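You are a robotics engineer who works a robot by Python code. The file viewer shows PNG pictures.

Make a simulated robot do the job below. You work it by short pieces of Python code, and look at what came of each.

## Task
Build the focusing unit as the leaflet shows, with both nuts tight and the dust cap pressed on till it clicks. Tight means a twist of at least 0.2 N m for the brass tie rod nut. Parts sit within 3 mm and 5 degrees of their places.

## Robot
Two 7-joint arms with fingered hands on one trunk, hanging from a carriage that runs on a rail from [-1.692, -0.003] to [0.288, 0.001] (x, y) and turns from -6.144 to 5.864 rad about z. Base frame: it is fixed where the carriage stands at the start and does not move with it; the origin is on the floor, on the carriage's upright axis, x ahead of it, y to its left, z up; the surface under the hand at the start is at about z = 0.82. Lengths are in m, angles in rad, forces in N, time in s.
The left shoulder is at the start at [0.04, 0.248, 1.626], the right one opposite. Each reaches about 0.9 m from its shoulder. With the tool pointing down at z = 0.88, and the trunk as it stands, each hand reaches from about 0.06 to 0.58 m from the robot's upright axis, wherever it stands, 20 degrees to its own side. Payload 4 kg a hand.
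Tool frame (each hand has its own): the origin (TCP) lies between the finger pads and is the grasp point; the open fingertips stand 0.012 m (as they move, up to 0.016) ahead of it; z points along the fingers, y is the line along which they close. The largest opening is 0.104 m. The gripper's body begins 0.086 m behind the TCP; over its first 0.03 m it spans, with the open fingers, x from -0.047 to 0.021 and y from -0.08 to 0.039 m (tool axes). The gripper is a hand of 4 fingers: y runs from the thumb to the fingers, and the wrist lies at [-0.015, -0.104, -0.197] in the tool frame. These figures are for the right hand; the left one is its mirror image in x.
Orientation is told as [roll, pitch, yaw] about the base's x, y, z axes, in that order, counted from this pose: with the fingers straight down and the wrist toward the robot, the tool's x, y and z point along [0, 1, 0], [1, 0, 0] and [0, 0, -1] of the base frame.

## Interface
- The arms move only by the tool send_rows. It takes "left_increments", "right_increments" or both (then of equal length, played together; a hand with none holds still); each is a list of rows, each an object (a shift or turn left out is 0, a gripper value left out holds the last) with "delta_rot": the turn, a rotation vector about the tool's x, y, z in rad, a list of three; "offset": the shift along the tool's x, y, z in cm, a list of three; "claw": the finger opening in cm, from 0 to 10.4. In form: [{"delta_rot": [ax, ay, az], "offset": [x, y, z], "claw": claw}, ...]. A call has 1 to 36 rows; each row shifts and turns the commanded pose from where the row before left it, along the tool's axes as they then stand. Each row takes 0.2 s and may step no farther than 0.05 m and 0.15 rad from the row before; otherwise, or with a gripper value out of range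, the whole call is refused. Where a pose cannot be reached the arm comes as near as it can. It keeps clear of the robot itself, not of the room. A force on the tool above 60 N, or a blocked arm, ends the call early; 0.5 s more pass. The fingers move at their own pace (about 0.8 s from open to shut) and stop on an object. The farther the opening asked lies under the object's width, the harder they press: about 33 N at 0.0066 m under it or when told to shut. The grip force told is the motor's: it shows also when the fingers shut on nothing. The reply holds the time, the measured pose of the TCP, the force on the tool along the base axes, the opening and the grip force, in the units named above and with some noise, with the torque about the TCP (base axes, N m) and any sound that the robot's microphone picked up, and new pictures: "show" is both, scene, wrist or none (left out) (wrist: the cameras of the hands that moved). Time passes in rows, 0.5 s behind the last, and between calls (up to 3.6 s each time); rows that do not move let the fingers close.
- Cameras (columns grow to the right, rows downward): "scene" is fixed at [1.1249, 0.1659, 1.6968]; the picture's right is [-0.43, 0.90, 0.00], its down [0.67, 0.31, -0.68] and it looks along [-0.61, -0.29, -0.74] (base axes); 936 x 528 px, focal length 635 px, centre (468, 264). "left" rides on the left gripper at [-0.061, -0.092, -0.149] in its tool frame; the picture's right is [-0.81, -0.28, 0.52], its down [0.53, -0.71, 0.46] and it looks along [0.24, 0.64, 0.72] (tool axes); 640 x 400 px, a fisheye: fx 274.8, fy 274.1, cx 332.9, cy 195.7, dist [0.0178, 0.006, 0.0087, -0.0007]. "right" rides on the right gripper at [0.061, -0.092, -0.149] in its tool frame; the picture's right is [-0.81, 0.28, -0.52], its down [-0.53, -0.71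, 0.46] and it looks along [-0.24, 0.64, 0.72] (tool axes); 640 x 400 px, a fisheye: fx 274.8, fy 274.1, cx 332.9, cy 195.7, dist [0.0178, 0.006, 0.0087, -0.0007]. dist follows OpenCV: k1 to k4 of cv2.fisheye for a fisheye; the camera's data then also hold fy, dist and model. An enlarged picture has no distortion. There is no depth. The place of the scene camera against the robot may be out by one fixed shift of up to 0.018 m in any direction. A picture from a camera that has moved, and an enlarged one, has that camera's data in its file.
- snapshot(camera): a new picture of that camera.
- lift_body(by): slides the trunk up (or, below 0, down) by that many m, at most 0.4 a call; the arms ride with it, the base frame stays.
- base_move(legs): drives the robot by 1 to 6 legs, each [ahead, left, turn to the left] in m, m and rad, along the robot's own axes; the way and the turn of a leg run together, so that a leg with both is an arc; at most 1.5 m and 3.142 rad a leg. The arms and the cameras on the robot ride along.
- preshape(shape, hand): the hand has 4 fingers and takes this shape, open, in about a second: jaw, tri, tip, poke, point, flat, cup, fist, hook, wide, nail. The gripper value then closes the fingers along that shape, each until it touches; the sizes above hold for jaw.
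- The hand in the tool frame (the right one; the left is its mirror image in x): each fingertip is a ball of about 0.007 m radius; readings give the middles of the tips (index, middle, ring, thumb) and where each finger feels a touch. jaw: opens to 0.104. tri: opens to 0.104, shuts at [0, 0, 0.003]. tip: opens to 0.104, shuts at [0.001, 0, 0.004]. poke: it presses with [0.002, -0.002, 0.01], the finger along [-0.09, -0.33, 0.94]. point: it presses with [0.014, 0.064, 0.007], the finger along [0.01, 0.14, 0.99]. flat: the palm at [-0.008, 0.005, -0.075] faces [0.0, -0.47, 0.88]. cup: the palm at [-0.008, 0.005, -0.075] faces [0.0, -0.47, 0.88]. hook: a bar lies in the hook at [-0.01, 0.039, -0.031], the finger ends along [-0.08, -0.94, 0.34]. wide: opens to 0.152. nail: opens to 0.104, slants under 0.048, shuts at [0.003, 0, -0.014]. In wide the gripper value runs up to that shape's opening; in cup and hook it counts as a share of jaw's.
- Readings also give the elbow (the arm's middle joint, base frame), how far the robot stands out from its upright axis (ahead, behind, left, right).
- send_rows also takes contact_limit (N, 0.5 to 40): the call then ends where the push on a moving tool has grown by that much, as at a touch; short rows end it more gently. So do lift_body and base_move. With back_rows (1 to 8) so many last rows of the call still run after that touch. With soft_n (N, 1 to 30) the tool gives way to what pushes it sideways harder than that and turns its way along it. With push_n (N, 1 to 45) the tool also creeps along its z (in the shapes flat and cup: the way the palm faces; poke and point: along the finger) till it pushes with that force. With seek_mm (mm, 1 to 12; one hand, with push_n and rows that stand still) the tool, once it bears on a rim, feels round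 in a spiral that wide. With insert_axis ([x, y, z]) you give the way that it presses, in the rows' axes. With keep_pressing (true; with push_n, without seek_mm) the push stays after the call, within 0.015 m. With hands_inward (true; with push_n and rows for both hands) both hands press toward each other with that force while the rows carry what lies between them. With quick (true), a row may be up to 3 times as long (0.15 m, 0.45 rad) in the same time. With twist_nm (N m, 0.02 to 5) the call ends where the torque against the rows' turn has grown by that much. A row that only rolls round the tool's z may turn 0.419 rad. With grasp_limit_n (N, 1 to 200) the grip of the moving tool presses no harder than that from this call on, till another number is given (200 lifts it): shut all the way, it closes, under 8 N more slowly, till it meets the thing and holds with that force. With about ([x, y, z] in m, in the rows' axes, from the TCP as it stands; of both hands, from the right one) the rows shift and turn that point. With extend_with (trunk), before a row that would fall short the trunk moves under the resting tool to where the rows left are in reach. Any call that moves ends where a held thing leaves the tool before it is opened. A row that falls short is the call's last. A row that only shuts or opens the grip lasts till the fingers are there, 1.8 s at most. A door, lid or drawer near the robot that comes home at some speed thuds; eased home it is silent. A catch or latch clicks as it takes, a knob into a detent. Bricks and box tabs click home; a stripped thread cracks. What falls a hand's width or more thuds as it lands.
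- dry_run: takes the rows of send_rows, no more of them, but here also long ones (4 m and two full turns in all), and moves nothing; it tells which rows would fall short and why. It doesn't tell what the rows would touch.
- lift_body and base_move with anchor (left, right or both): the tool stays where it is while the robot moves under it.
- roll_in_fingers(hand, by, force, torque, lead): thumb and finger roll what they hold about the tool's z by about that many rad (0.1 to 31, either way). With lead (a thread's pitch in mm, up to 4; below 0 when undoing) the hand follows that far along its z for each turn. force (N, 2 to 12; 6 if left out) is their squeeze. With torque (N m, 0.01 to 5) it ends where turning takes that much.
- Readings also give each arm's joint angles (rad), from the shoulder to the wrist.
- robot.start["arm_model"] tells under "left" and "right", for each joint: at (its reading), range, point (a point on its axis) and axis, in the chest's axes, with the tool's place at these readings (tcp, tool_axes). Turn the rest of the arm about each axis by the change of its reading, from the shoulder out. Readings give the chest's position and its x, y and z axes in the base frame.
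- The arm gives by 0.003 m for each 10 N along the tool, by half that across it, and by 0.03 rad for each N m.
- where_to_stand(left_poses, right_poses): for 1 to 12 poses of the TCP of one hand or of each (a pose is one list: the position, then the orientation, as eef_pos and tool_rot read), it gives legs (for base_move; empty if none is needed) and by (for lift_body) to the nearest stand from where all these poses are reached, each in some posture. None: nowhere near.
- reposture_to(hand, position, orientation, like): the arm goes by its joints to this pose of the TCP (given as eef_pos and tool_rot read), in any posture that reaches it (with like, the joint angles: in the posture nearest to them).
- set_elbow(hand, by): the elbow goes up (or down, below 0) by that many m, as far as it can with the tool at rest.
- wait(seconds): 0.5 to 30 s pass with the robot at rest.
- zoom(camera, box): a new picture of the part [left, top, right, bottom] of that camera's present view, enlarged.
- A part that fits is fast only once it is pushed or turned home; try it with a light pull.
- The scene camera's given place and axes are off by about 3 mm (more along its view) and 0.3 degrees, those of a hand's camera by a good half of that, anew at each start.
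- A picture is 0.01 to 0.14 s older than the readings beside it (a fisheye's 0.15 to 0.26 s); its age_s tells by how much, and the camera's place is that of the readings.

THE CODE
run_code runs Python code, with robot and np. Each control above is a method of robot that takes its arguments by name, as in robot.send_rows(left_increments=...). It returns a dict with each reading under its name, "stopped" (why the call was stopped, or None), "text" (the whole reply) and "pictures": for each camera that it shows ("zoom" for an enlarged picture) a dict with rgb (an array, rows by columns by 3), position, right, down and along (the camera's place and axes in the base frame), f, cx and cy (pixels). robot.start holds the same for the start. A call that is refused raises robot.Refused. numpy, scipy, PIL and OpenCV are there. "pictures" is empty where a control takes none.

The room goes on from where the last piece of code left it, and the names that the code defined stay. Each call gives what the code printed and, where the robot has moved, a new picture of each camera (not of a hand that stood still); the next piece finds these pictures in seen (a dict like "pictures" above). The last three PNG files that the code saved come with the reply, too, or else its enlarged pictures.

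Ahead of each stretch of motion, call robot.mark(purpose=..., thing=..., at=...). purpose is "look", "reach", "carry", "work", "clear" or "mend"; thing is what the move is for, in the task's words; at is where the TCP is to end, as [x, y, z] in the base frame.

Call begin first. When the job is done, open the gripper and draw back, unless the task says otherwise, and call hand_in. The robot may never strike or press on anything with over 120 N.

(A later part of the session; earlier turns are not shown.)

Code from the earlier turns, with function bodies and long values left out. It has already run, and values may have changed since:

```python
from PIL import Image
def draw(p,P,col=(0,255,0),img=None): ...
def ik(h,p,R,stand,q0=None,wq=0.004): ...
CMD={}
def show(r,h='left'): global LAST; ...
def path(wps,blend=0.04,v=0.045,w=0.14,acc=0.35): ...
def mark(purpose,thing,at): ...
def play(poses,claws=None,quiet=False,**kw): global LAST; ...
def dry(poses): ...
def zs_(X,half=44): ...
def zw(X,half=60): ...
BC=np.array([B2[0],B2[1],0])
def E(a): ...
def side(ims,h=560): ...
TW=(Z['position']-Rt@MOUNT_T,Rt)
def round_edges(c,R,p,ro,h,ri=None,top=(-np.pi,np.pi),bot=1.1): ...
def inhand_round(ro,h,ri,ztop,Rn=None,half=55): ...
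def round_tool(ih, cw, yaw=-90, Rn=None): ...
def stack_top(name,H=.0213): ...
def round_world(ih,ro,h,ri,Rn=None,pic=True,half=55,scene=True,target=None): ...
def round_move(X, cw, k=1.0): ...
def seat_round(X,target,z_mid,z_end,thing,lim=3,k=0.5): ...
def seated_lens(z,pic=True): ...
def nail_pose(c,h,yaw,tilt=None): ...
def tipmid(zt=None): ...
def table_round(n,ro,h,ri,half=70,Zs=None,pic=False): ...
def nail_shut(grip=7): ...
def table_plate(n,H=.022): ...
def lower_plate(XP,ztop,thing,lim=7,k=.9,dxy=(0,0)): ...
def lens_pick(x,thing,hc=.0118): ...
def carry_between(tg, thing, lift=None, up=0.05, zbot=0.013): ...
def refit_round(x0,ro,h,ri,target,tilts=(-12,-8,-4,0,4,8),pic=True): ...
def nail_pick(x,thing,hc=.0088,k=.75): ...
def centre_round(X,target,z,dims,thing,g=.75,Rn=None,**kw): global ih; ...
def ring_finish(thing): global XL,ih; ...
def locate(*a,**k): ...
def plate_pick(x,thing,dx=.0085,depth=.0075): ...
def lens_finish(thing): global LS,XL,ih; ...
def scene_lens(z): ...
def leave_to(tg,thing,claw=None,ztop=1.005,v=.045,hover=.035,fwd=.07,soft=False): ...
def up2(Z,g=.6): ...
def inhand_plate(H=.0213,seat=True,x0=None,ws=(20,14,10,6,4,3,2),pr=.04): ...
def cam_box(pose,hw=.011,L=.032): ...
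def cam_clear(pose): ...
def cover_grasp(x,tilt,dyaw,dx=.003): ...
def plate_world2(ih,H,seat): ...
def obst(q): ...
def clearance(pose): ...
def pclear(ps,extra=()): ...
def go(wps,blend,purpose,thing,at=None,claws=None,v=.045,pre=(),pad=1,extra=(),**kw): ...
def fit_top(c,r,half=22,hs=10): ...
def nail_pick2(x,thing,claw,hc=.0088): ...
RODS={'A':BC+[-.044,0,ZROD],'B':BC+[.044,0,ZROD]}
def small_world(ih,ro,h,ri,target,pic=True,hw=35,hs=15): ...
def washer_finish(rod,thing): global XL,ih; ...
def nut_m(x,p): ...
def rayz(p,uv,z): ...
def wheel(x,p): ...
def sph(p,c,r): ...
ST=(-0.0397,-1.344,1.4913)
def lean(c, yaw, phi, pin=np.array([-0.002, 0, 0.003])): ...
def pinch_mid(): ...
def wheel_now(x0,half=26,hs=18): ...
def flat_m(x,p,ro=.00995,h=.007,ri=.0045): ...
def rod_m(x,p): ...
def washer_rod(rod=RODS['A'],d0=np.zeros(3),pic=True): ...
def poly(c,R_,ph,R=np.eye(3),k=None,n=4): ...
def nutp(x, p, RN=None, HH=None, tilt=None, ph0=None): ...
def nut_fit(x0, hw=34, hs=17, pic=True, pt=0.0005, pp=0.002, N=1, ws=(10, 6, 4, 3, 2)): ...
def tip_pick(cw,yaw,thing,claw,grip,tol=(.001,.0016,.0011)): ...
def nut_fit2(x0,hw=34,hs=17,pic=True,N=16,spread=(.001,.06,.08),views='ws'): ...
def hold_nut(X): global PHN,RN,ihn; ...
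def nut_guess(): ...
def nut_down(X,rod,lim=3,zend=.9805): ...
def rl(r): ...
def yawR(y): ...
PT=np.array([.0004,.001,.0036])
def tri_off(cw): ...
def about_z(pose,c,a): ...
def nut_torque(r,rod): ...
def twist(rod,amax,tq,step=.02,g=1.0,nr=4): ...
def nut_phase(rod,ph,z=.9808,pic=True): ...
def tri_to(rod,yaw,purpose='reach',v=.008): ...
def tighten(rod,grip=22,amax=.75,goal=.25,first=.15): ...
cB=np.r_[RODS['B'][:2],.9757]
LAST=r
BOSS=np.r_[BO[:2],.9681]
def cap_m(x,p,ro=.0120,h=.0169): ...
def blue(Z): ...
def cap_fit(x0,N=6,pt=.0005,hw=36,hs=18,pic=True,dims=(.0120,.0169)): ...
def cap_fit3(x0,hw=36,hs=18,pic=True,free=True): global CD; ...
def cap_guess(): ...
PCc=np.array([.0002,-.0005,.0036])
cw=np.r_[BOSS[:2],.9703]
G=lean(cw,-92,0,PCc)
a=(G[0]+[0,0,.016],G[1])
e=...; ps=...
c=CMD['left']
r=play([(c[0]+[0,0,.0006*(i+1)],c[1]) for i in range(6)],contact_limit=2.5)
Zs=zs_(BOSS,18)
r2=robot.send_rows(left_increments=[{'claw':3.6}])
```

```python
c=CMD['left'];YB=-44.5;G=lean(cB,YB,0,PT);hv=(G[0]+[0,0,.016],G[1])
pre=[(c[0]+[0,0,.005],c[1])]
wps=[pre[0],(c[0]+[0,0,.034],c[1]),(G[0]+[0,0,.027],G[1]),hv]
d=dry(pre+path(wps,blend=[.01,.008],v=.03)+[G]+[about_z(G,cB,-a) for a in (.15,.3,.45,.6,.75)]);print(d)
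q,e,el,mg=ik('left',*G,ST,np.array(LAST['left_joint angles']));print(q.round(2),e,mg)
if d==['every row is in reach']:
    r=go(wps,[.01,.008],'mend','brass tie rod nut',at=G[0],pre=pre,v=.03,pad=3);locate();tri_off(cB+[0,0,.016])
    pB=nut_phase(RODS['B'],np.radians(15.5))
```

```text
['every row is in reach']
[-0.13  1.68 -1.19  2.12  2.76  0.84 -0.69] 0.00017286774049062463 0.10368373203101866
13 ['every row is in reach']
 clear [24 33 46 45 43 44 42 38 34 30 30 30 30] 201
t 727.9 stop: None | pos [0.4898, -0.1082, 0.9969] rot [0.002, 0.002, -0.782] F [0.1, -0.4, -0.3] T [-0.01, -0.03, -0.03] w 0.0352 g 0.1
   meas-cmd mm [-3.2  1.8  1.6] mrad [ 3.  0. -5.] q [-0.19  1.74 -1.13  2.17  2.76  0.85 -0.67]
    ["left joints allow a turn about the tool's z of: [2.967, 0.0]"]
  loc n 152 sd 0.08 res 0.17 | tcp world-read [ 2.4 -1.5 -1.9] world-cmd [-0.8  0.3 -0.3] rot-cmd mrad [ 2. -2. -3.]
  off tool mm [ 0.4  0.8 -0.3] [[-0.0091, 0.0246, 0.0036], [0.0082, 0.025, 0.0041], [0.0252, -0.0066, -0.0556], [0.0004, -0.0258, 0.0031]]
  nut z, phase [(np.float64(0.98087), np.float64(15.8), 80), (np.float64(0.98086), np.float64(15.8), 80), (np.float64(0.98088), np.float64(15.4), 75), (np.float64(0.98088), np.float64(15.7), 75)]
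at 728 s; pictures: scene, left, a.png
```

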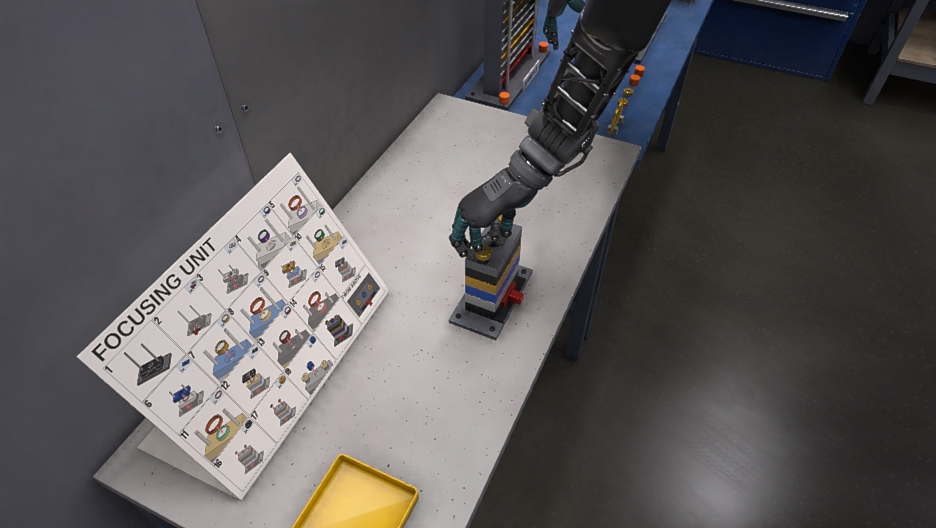

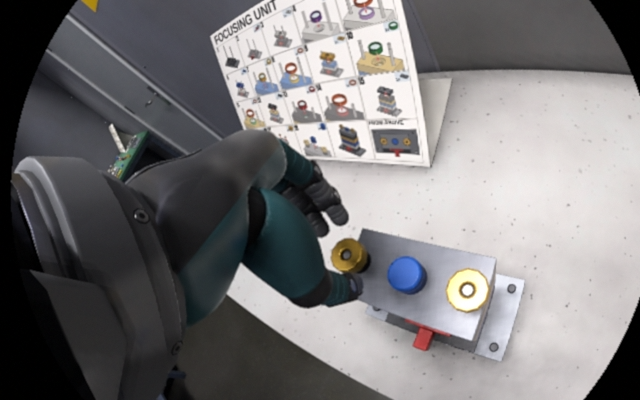

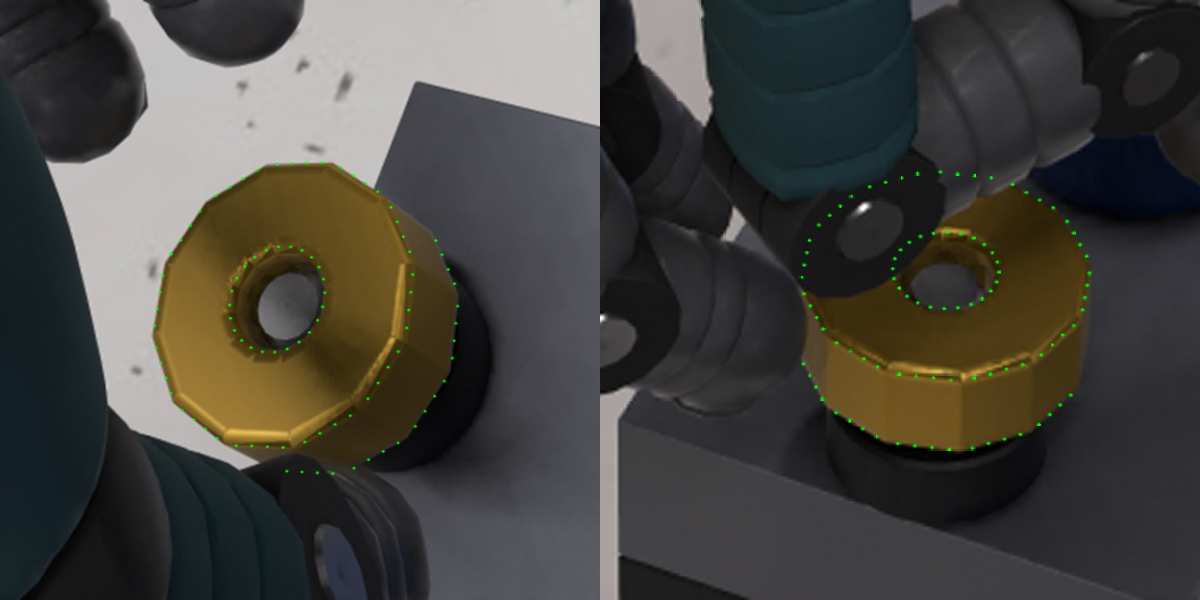

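```python
tri_to(RODS['B'],YB,'mend')
log=tighten(RODS['B'],amax=.84,goal=.265,first=.21)
mark('clear','brass tie rod nut',CMD['left'][0]);r=play([CMD['left']],claws=[3.8]);print(r['left_torque']);locate();tri_off(cB);pB2=nut_phase(RODS['B'],np.radians(-1))
```

```text
['every row is in reach']
t 729.2 stop: None | pos [0.4925, -0.1086, 0.981] rot [0.002, 0.002, -0.774] F [-0.4, -0.5, -0.4] T [-0.02, -0.04, -0.03] w 0.0352 g 0.1
   meas-cmd mm [-0.5  1.4  1.7] mrad [3. 0. 3.] q [-0.2   1.69 -1.13  2.12  2.76  0.85 -0.68]
    ["left joints allow a turn about the tool's z of: [5.411, 0.0]"]
  loc n 163 sd 0.11 res 0.22 | tcp world-read [ 1.2 -1.2 -1.9] world-cmd [ 0.7  0.2 -0.2] rot-cmd mrad [ 1. -1.  6.]
  off tool mm [-0.7 -0.3 -0.2] [[-0.0091, 0.0246, 0.0036], [0.0082, 0.025, 0.0041], [0.0252, -0.0066, -0.0556], [0.0004, -0.0258, 0.0031]]
    ["left joints allow a turn about the tool's z of: [5.411, 0.0]"]
  grip 15.2 0.0175 [0.5, 0.0, -0.1] [-0.03, 0.01, 0.01]
    ["left joints allow a turn about the tool's z of: [5.061, -0.175]"]
  a 0.21 T 0.107 F [ 3.1  2.6 -0.5] d [0.9 1.6] w 0.0145 None []
    ["left joints allow a turn about the tool's z of: [5.061, -0.349]"]
  a 0.36 T 0.089 F [ 1.2 -0.3  0. ] d [-1.   0.7] w 0.0149 None []
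    ["left joints allow a turn about the tool's z of: [4.887, -0.524]"]
  a 0.51 T 0.178 F [ 2.7  0.9 -0.5] d [-0.7  0.4] w 0.0146 None []
    ["left joints allow a turn about the tool's z of: [4.712, -0.698]"]
  a 0.6 T 0.178 F [2.1 1.6 0.2] d [-0.6  0.4] w 0.0145 None []
    ["left joints allow a turn about the tool's z of: [4.712, -0.698]"]
  a 0.69 T 0.189 F [2.1 0.7 0. ] d [-0.9  0.2] w 0.0136 None []
    ["left joints allow a turn about the tool's z of: [4.538, -0.873]"]
  a 0.78 T 0.23 F [ 1.6 -0.8 -0.4] d [-0.8  0.5] w 0.0136 None []
    ["left joints allow a turn about the tool's z of: [4.538, -0.873]"]
  a 0.84 T 0.268 F [2.6 0.6 0. ] d [-0.8  0.4] w 0.0136 None []
t 738.6 stop: None | pos [0.4923, -0.1097, 0.9815] rot [0.002, -0.001, -1.615] F [0.1, -0.5, 0.1] T [0.01, 0.0, 0.0] w 0.039 g 0.0
   meas-cmd mm [-2.   0.1  2.4] mrad [-1. -0. -4.] q [-0.2   1.76 -1.16  1.93  1.68  0.44 -0.33]
    ["left joints allow a turn about the tool's z of: [4.538, -0.873]"]
[0.01, 0.0, 0.0]
  loc n 321 sd 0.05 res 0.23 | tcp world-read [ 1.6 -0.  -2.2] world-cmd [-0.4  0.1  0.2] rot-cmd mrad [-4.  0. -2.]
  off tool mm [-0.2 -0.3 -0. ] [[-0.0098, 0.0253, 0.0042], [0.009, 0.0256, 0.0041], [0.0258, -0.0071, -0.0556], [0.0002, -0.027, 0.0028]]
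  nut z, phase [(np.float64(0.98087), np.float64(-2.0), 76), (np.float64(0.98088), np.float64(-2.1), 73), (np.float64(0.98087), np.float64(-2.2), 64), (np.float64(0.98087), np.float64(-2.2), 63)]
at 739 s; pictures: scene, left, a.png
```

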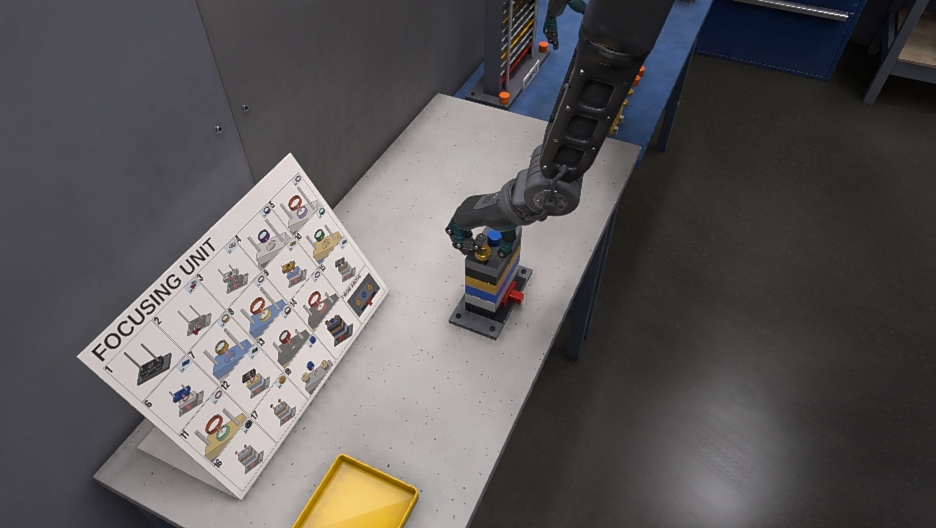

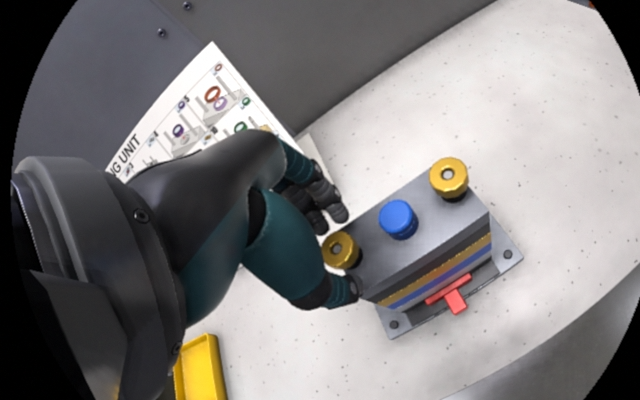

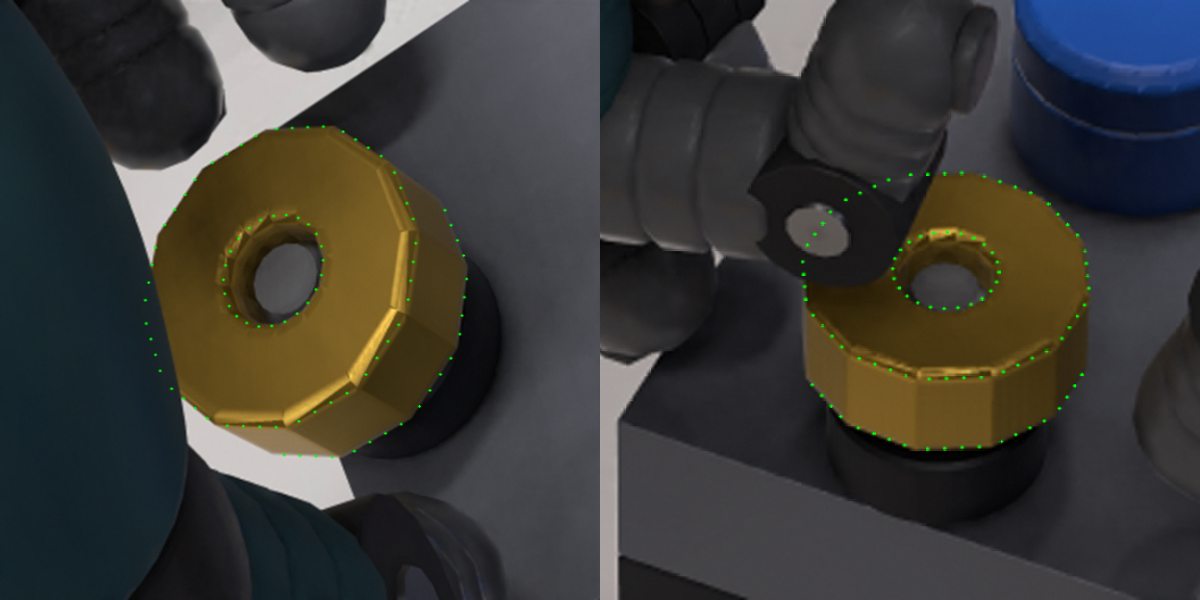

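```python
c=CMD['left'];E_=(np.array([.42,-.04,1.10]),yawR(-95))
pre=[(c[0]+[0,0,.005],c[1])]
wps=[pre[0],(c[0]+[0,0,.06],c[1]),E_]
ps=pre+path(wps,blend=[.025],v=.04);cl_=[None if p[0][2]<1.015 else 10.4 for p in ps]+[10.4,10.4]
r=go(wps,[.025],'clear','focusing unit',pre=pre,v=.04,pad=2,claws=cl_);locate()
pB3=nut_phase(RODS['B'],np.radians(-2),pic=False);pA3=nut_phase(RODS['A'],np.radians(-59.3),pic=False)
XC=cap_fit3(np.r_[BOSS+[0,0,.0081],0,0],free=False,pic=False)
Zs=zs_(np.r_[BC[:2],.90],66);Zl=robot.zoom(camera='scene',box=[270,220,400,400])['pictures']['zoom'];Zw=zw(np.r_[BC[:2],.92],75)
Image.fromarray(Zl['rgb']).save('b.png');side([Zs['rgb'],Zw['rgb']],760)
```

```text
10 ['every row is in reach']
 clear [ 26  29  42  70  96 115 126 132 132 132] 192
t 740.8 stop: None | pos [0.4196, -0.0395, 1.1028] rot [-0.001, -0.002, -1.66] F [-0.2, 0.3, -0.3] T [0.0, 0.01, -0.02] w 0.0971 g 0.1
   meas-cmd mm [-0.4  0.5  2.8] mrad [-2.  1. -2.] q [-0.21  2.18 -1.41  2.4   1.63  0.7  -0.38]
    ["left joints allow a turn about the tool's z of: [3.665, -0.349]"]
  loc n 213 sd 0.09 res 0.15 | tcp world-read [ 1.3 -1.1 -1.5] world-cmd [ 0.9 -0.6  1.3] rot-cmd mrad [-1.  2.  1.]
  nut z, phase [(np.float64(0.98076), np.float64(-2.9), 41), (np.float64(0.98077), np.float64(-1.8), 37), (np.float64(0.98076), np.float64(-1.8), 37), (np.float64(0.98076), np.float64(-1.8), 35)]
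  nut z, phase [(np.float64(0.98082), np.float64(-59.9), 57), (np.float64(0.98082), np.float64(-59.3), 56), (np.float64(0.98078), np.float64(-59.6), 55), (np.float64(0.98082), np.float64(-60.6), 53)]
  cap tilt [-0.6   0.86] dims [11.68 18.59  7.4 ] top-boss [-0.04  0.16  8.14] rim-boss [ -0.32  -0.04 -10.44] med 0.39 190 in hand [ 34.85  66.74 125.07]
at 763 s; pictures: scene, left, b.png, a.png
```

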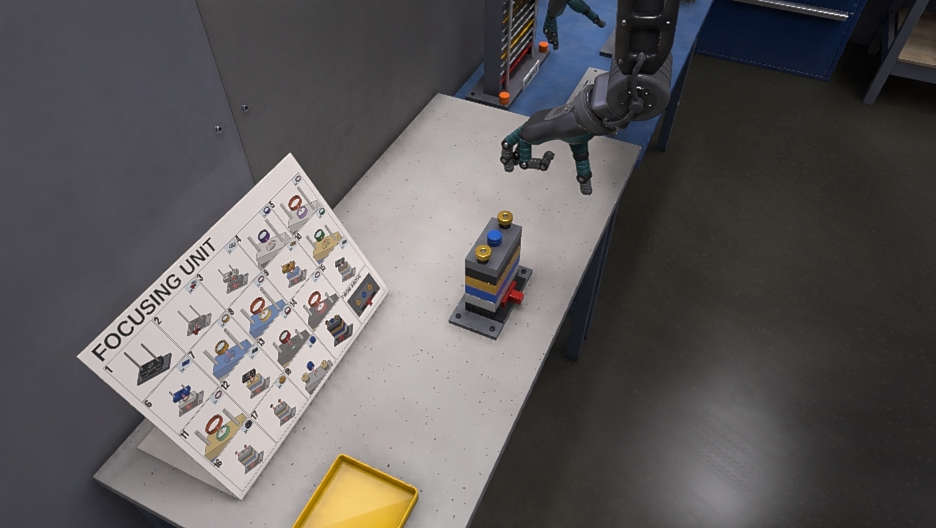

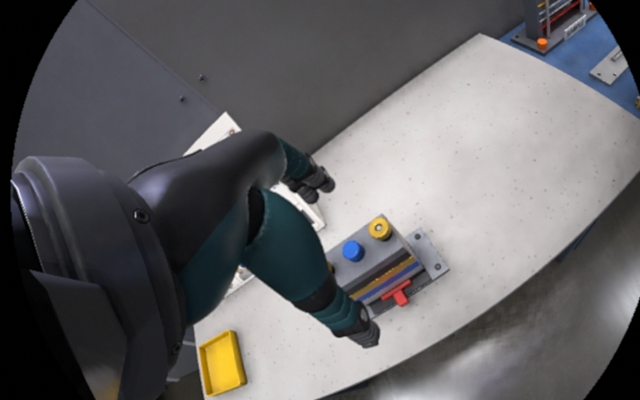

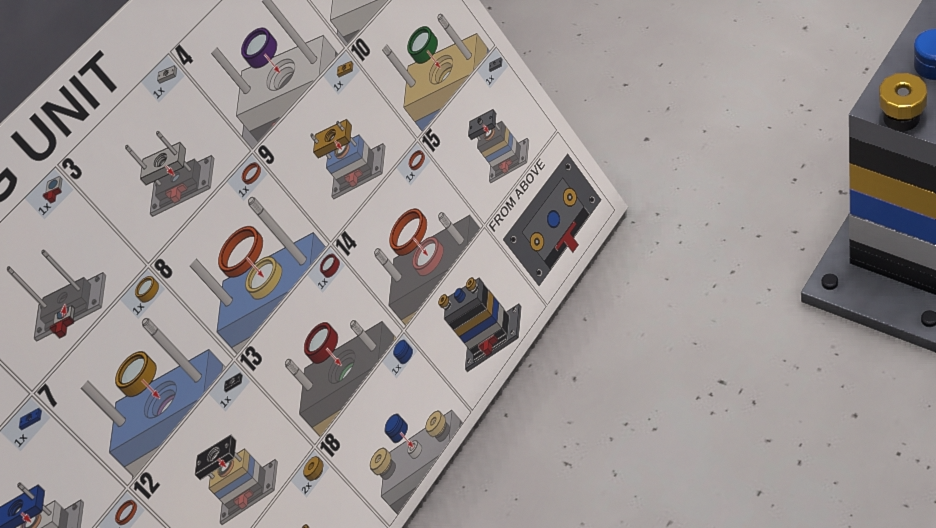

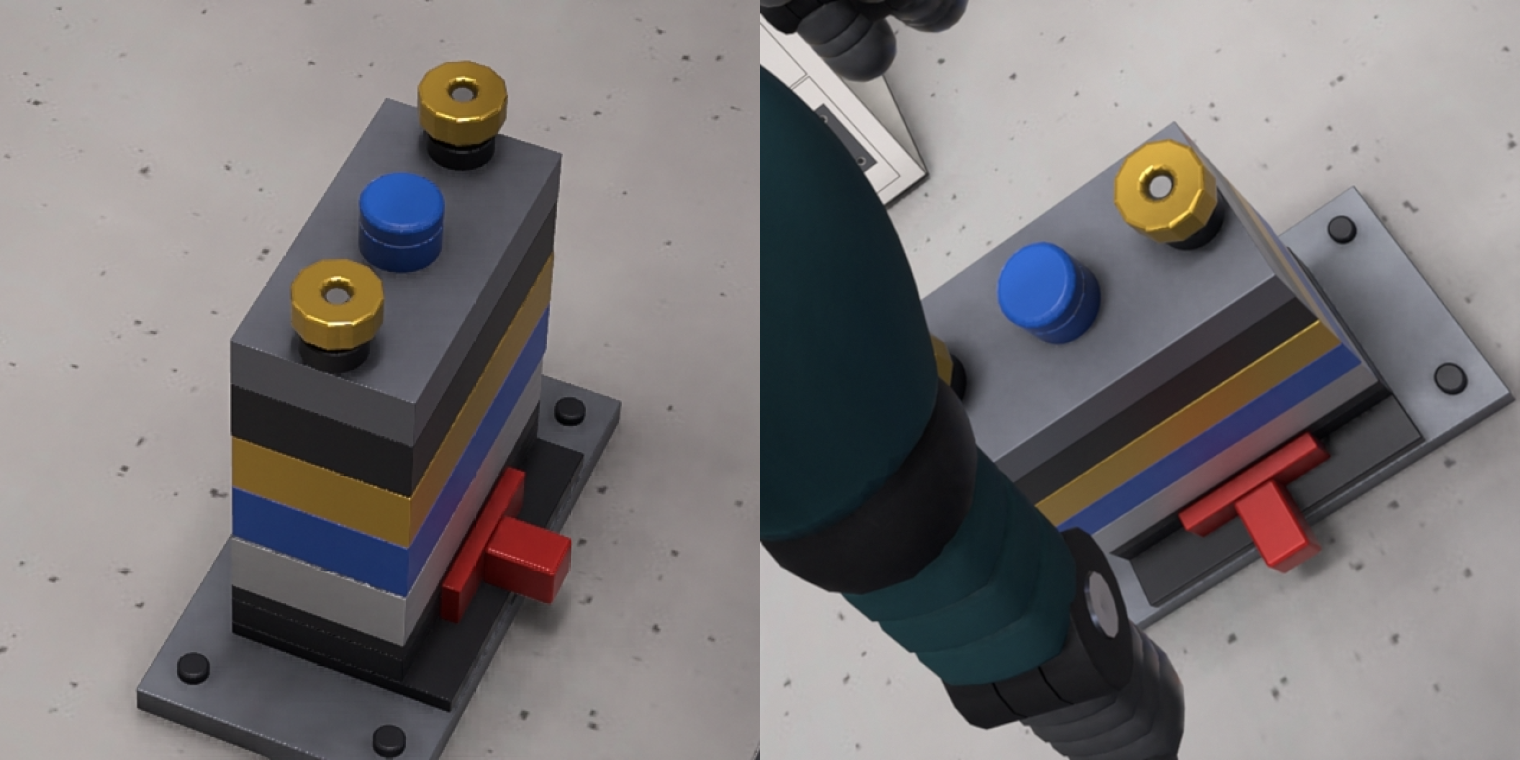

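```python
pB4=nut_phase(RODS['B'],np.radians(-2),pic=False);pA4=nut_phase(RODS['A'],np.radians(-59.3),pic=False)
Z1=zs_(np.r_[BC[:2],.968],32);Z2=zs_(np.r_[BC[0],BC[1]+.035,.845],30);Z3=zw(np.r_[BC[0],BC[1]+.035,.845],36)
side([up2(Z1,.75),up2(Z2,.7),up2(Z3,.7)],600)
```

```text
nut z, phase [(np.float64(0.98078), np.float64(-2.7), 42), (np.float64(0.98077), np.float64(-1.8), 39), (np.float64(0.98078), np.float64(-1.1), 35), (np.float64(0.98077), np.float64(-1.9), 35)]
  nut z, phase [(np.float64(0.98079), np.float64(-60.1), 69), (np.float64(0.98079), np.float64(-59.5), 69), (np.float64(0.98079), np.float64(-59.4), 68), (np.float64(0.9808), np.float64(-59.3), 65)]
at 775 s; pictures: a.png
```

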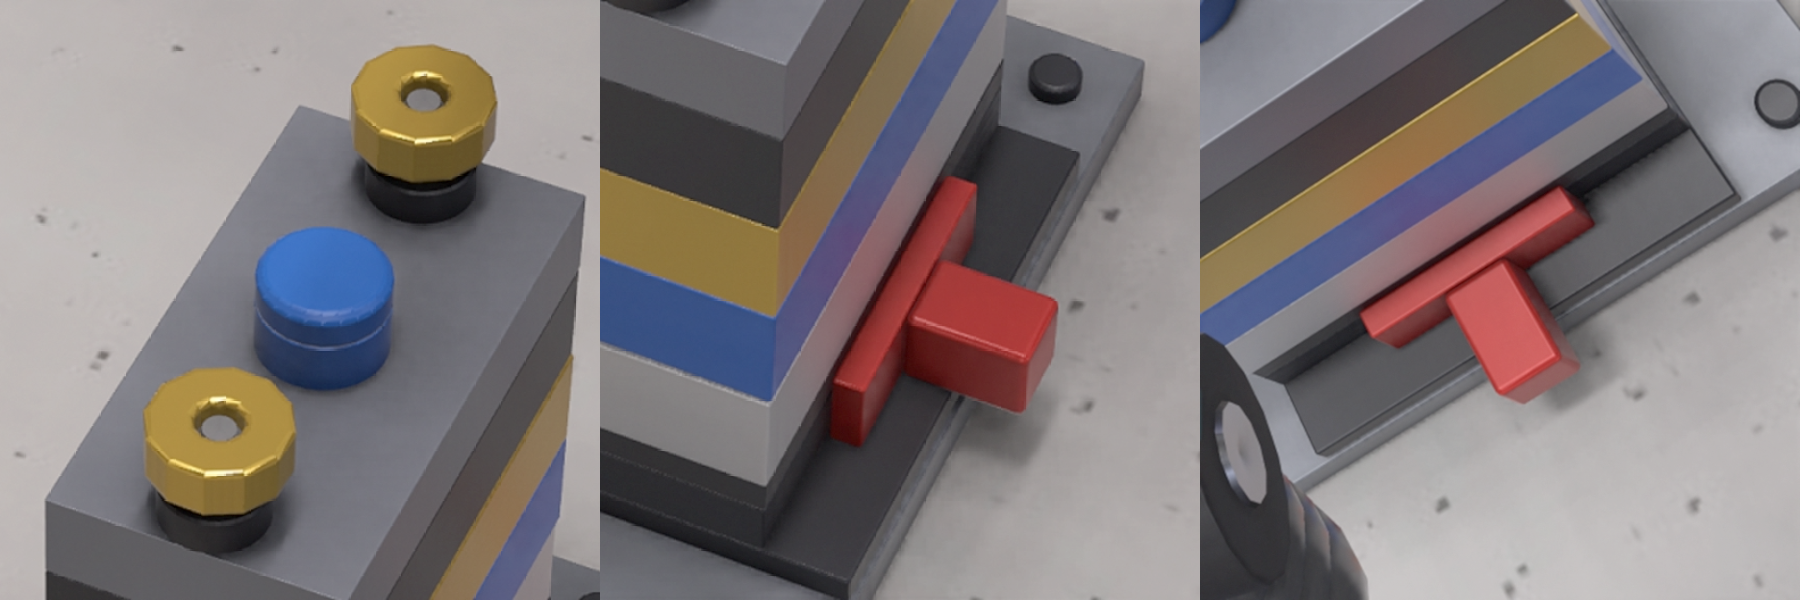

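Request:
hand_in()

```text
Handed in.
```

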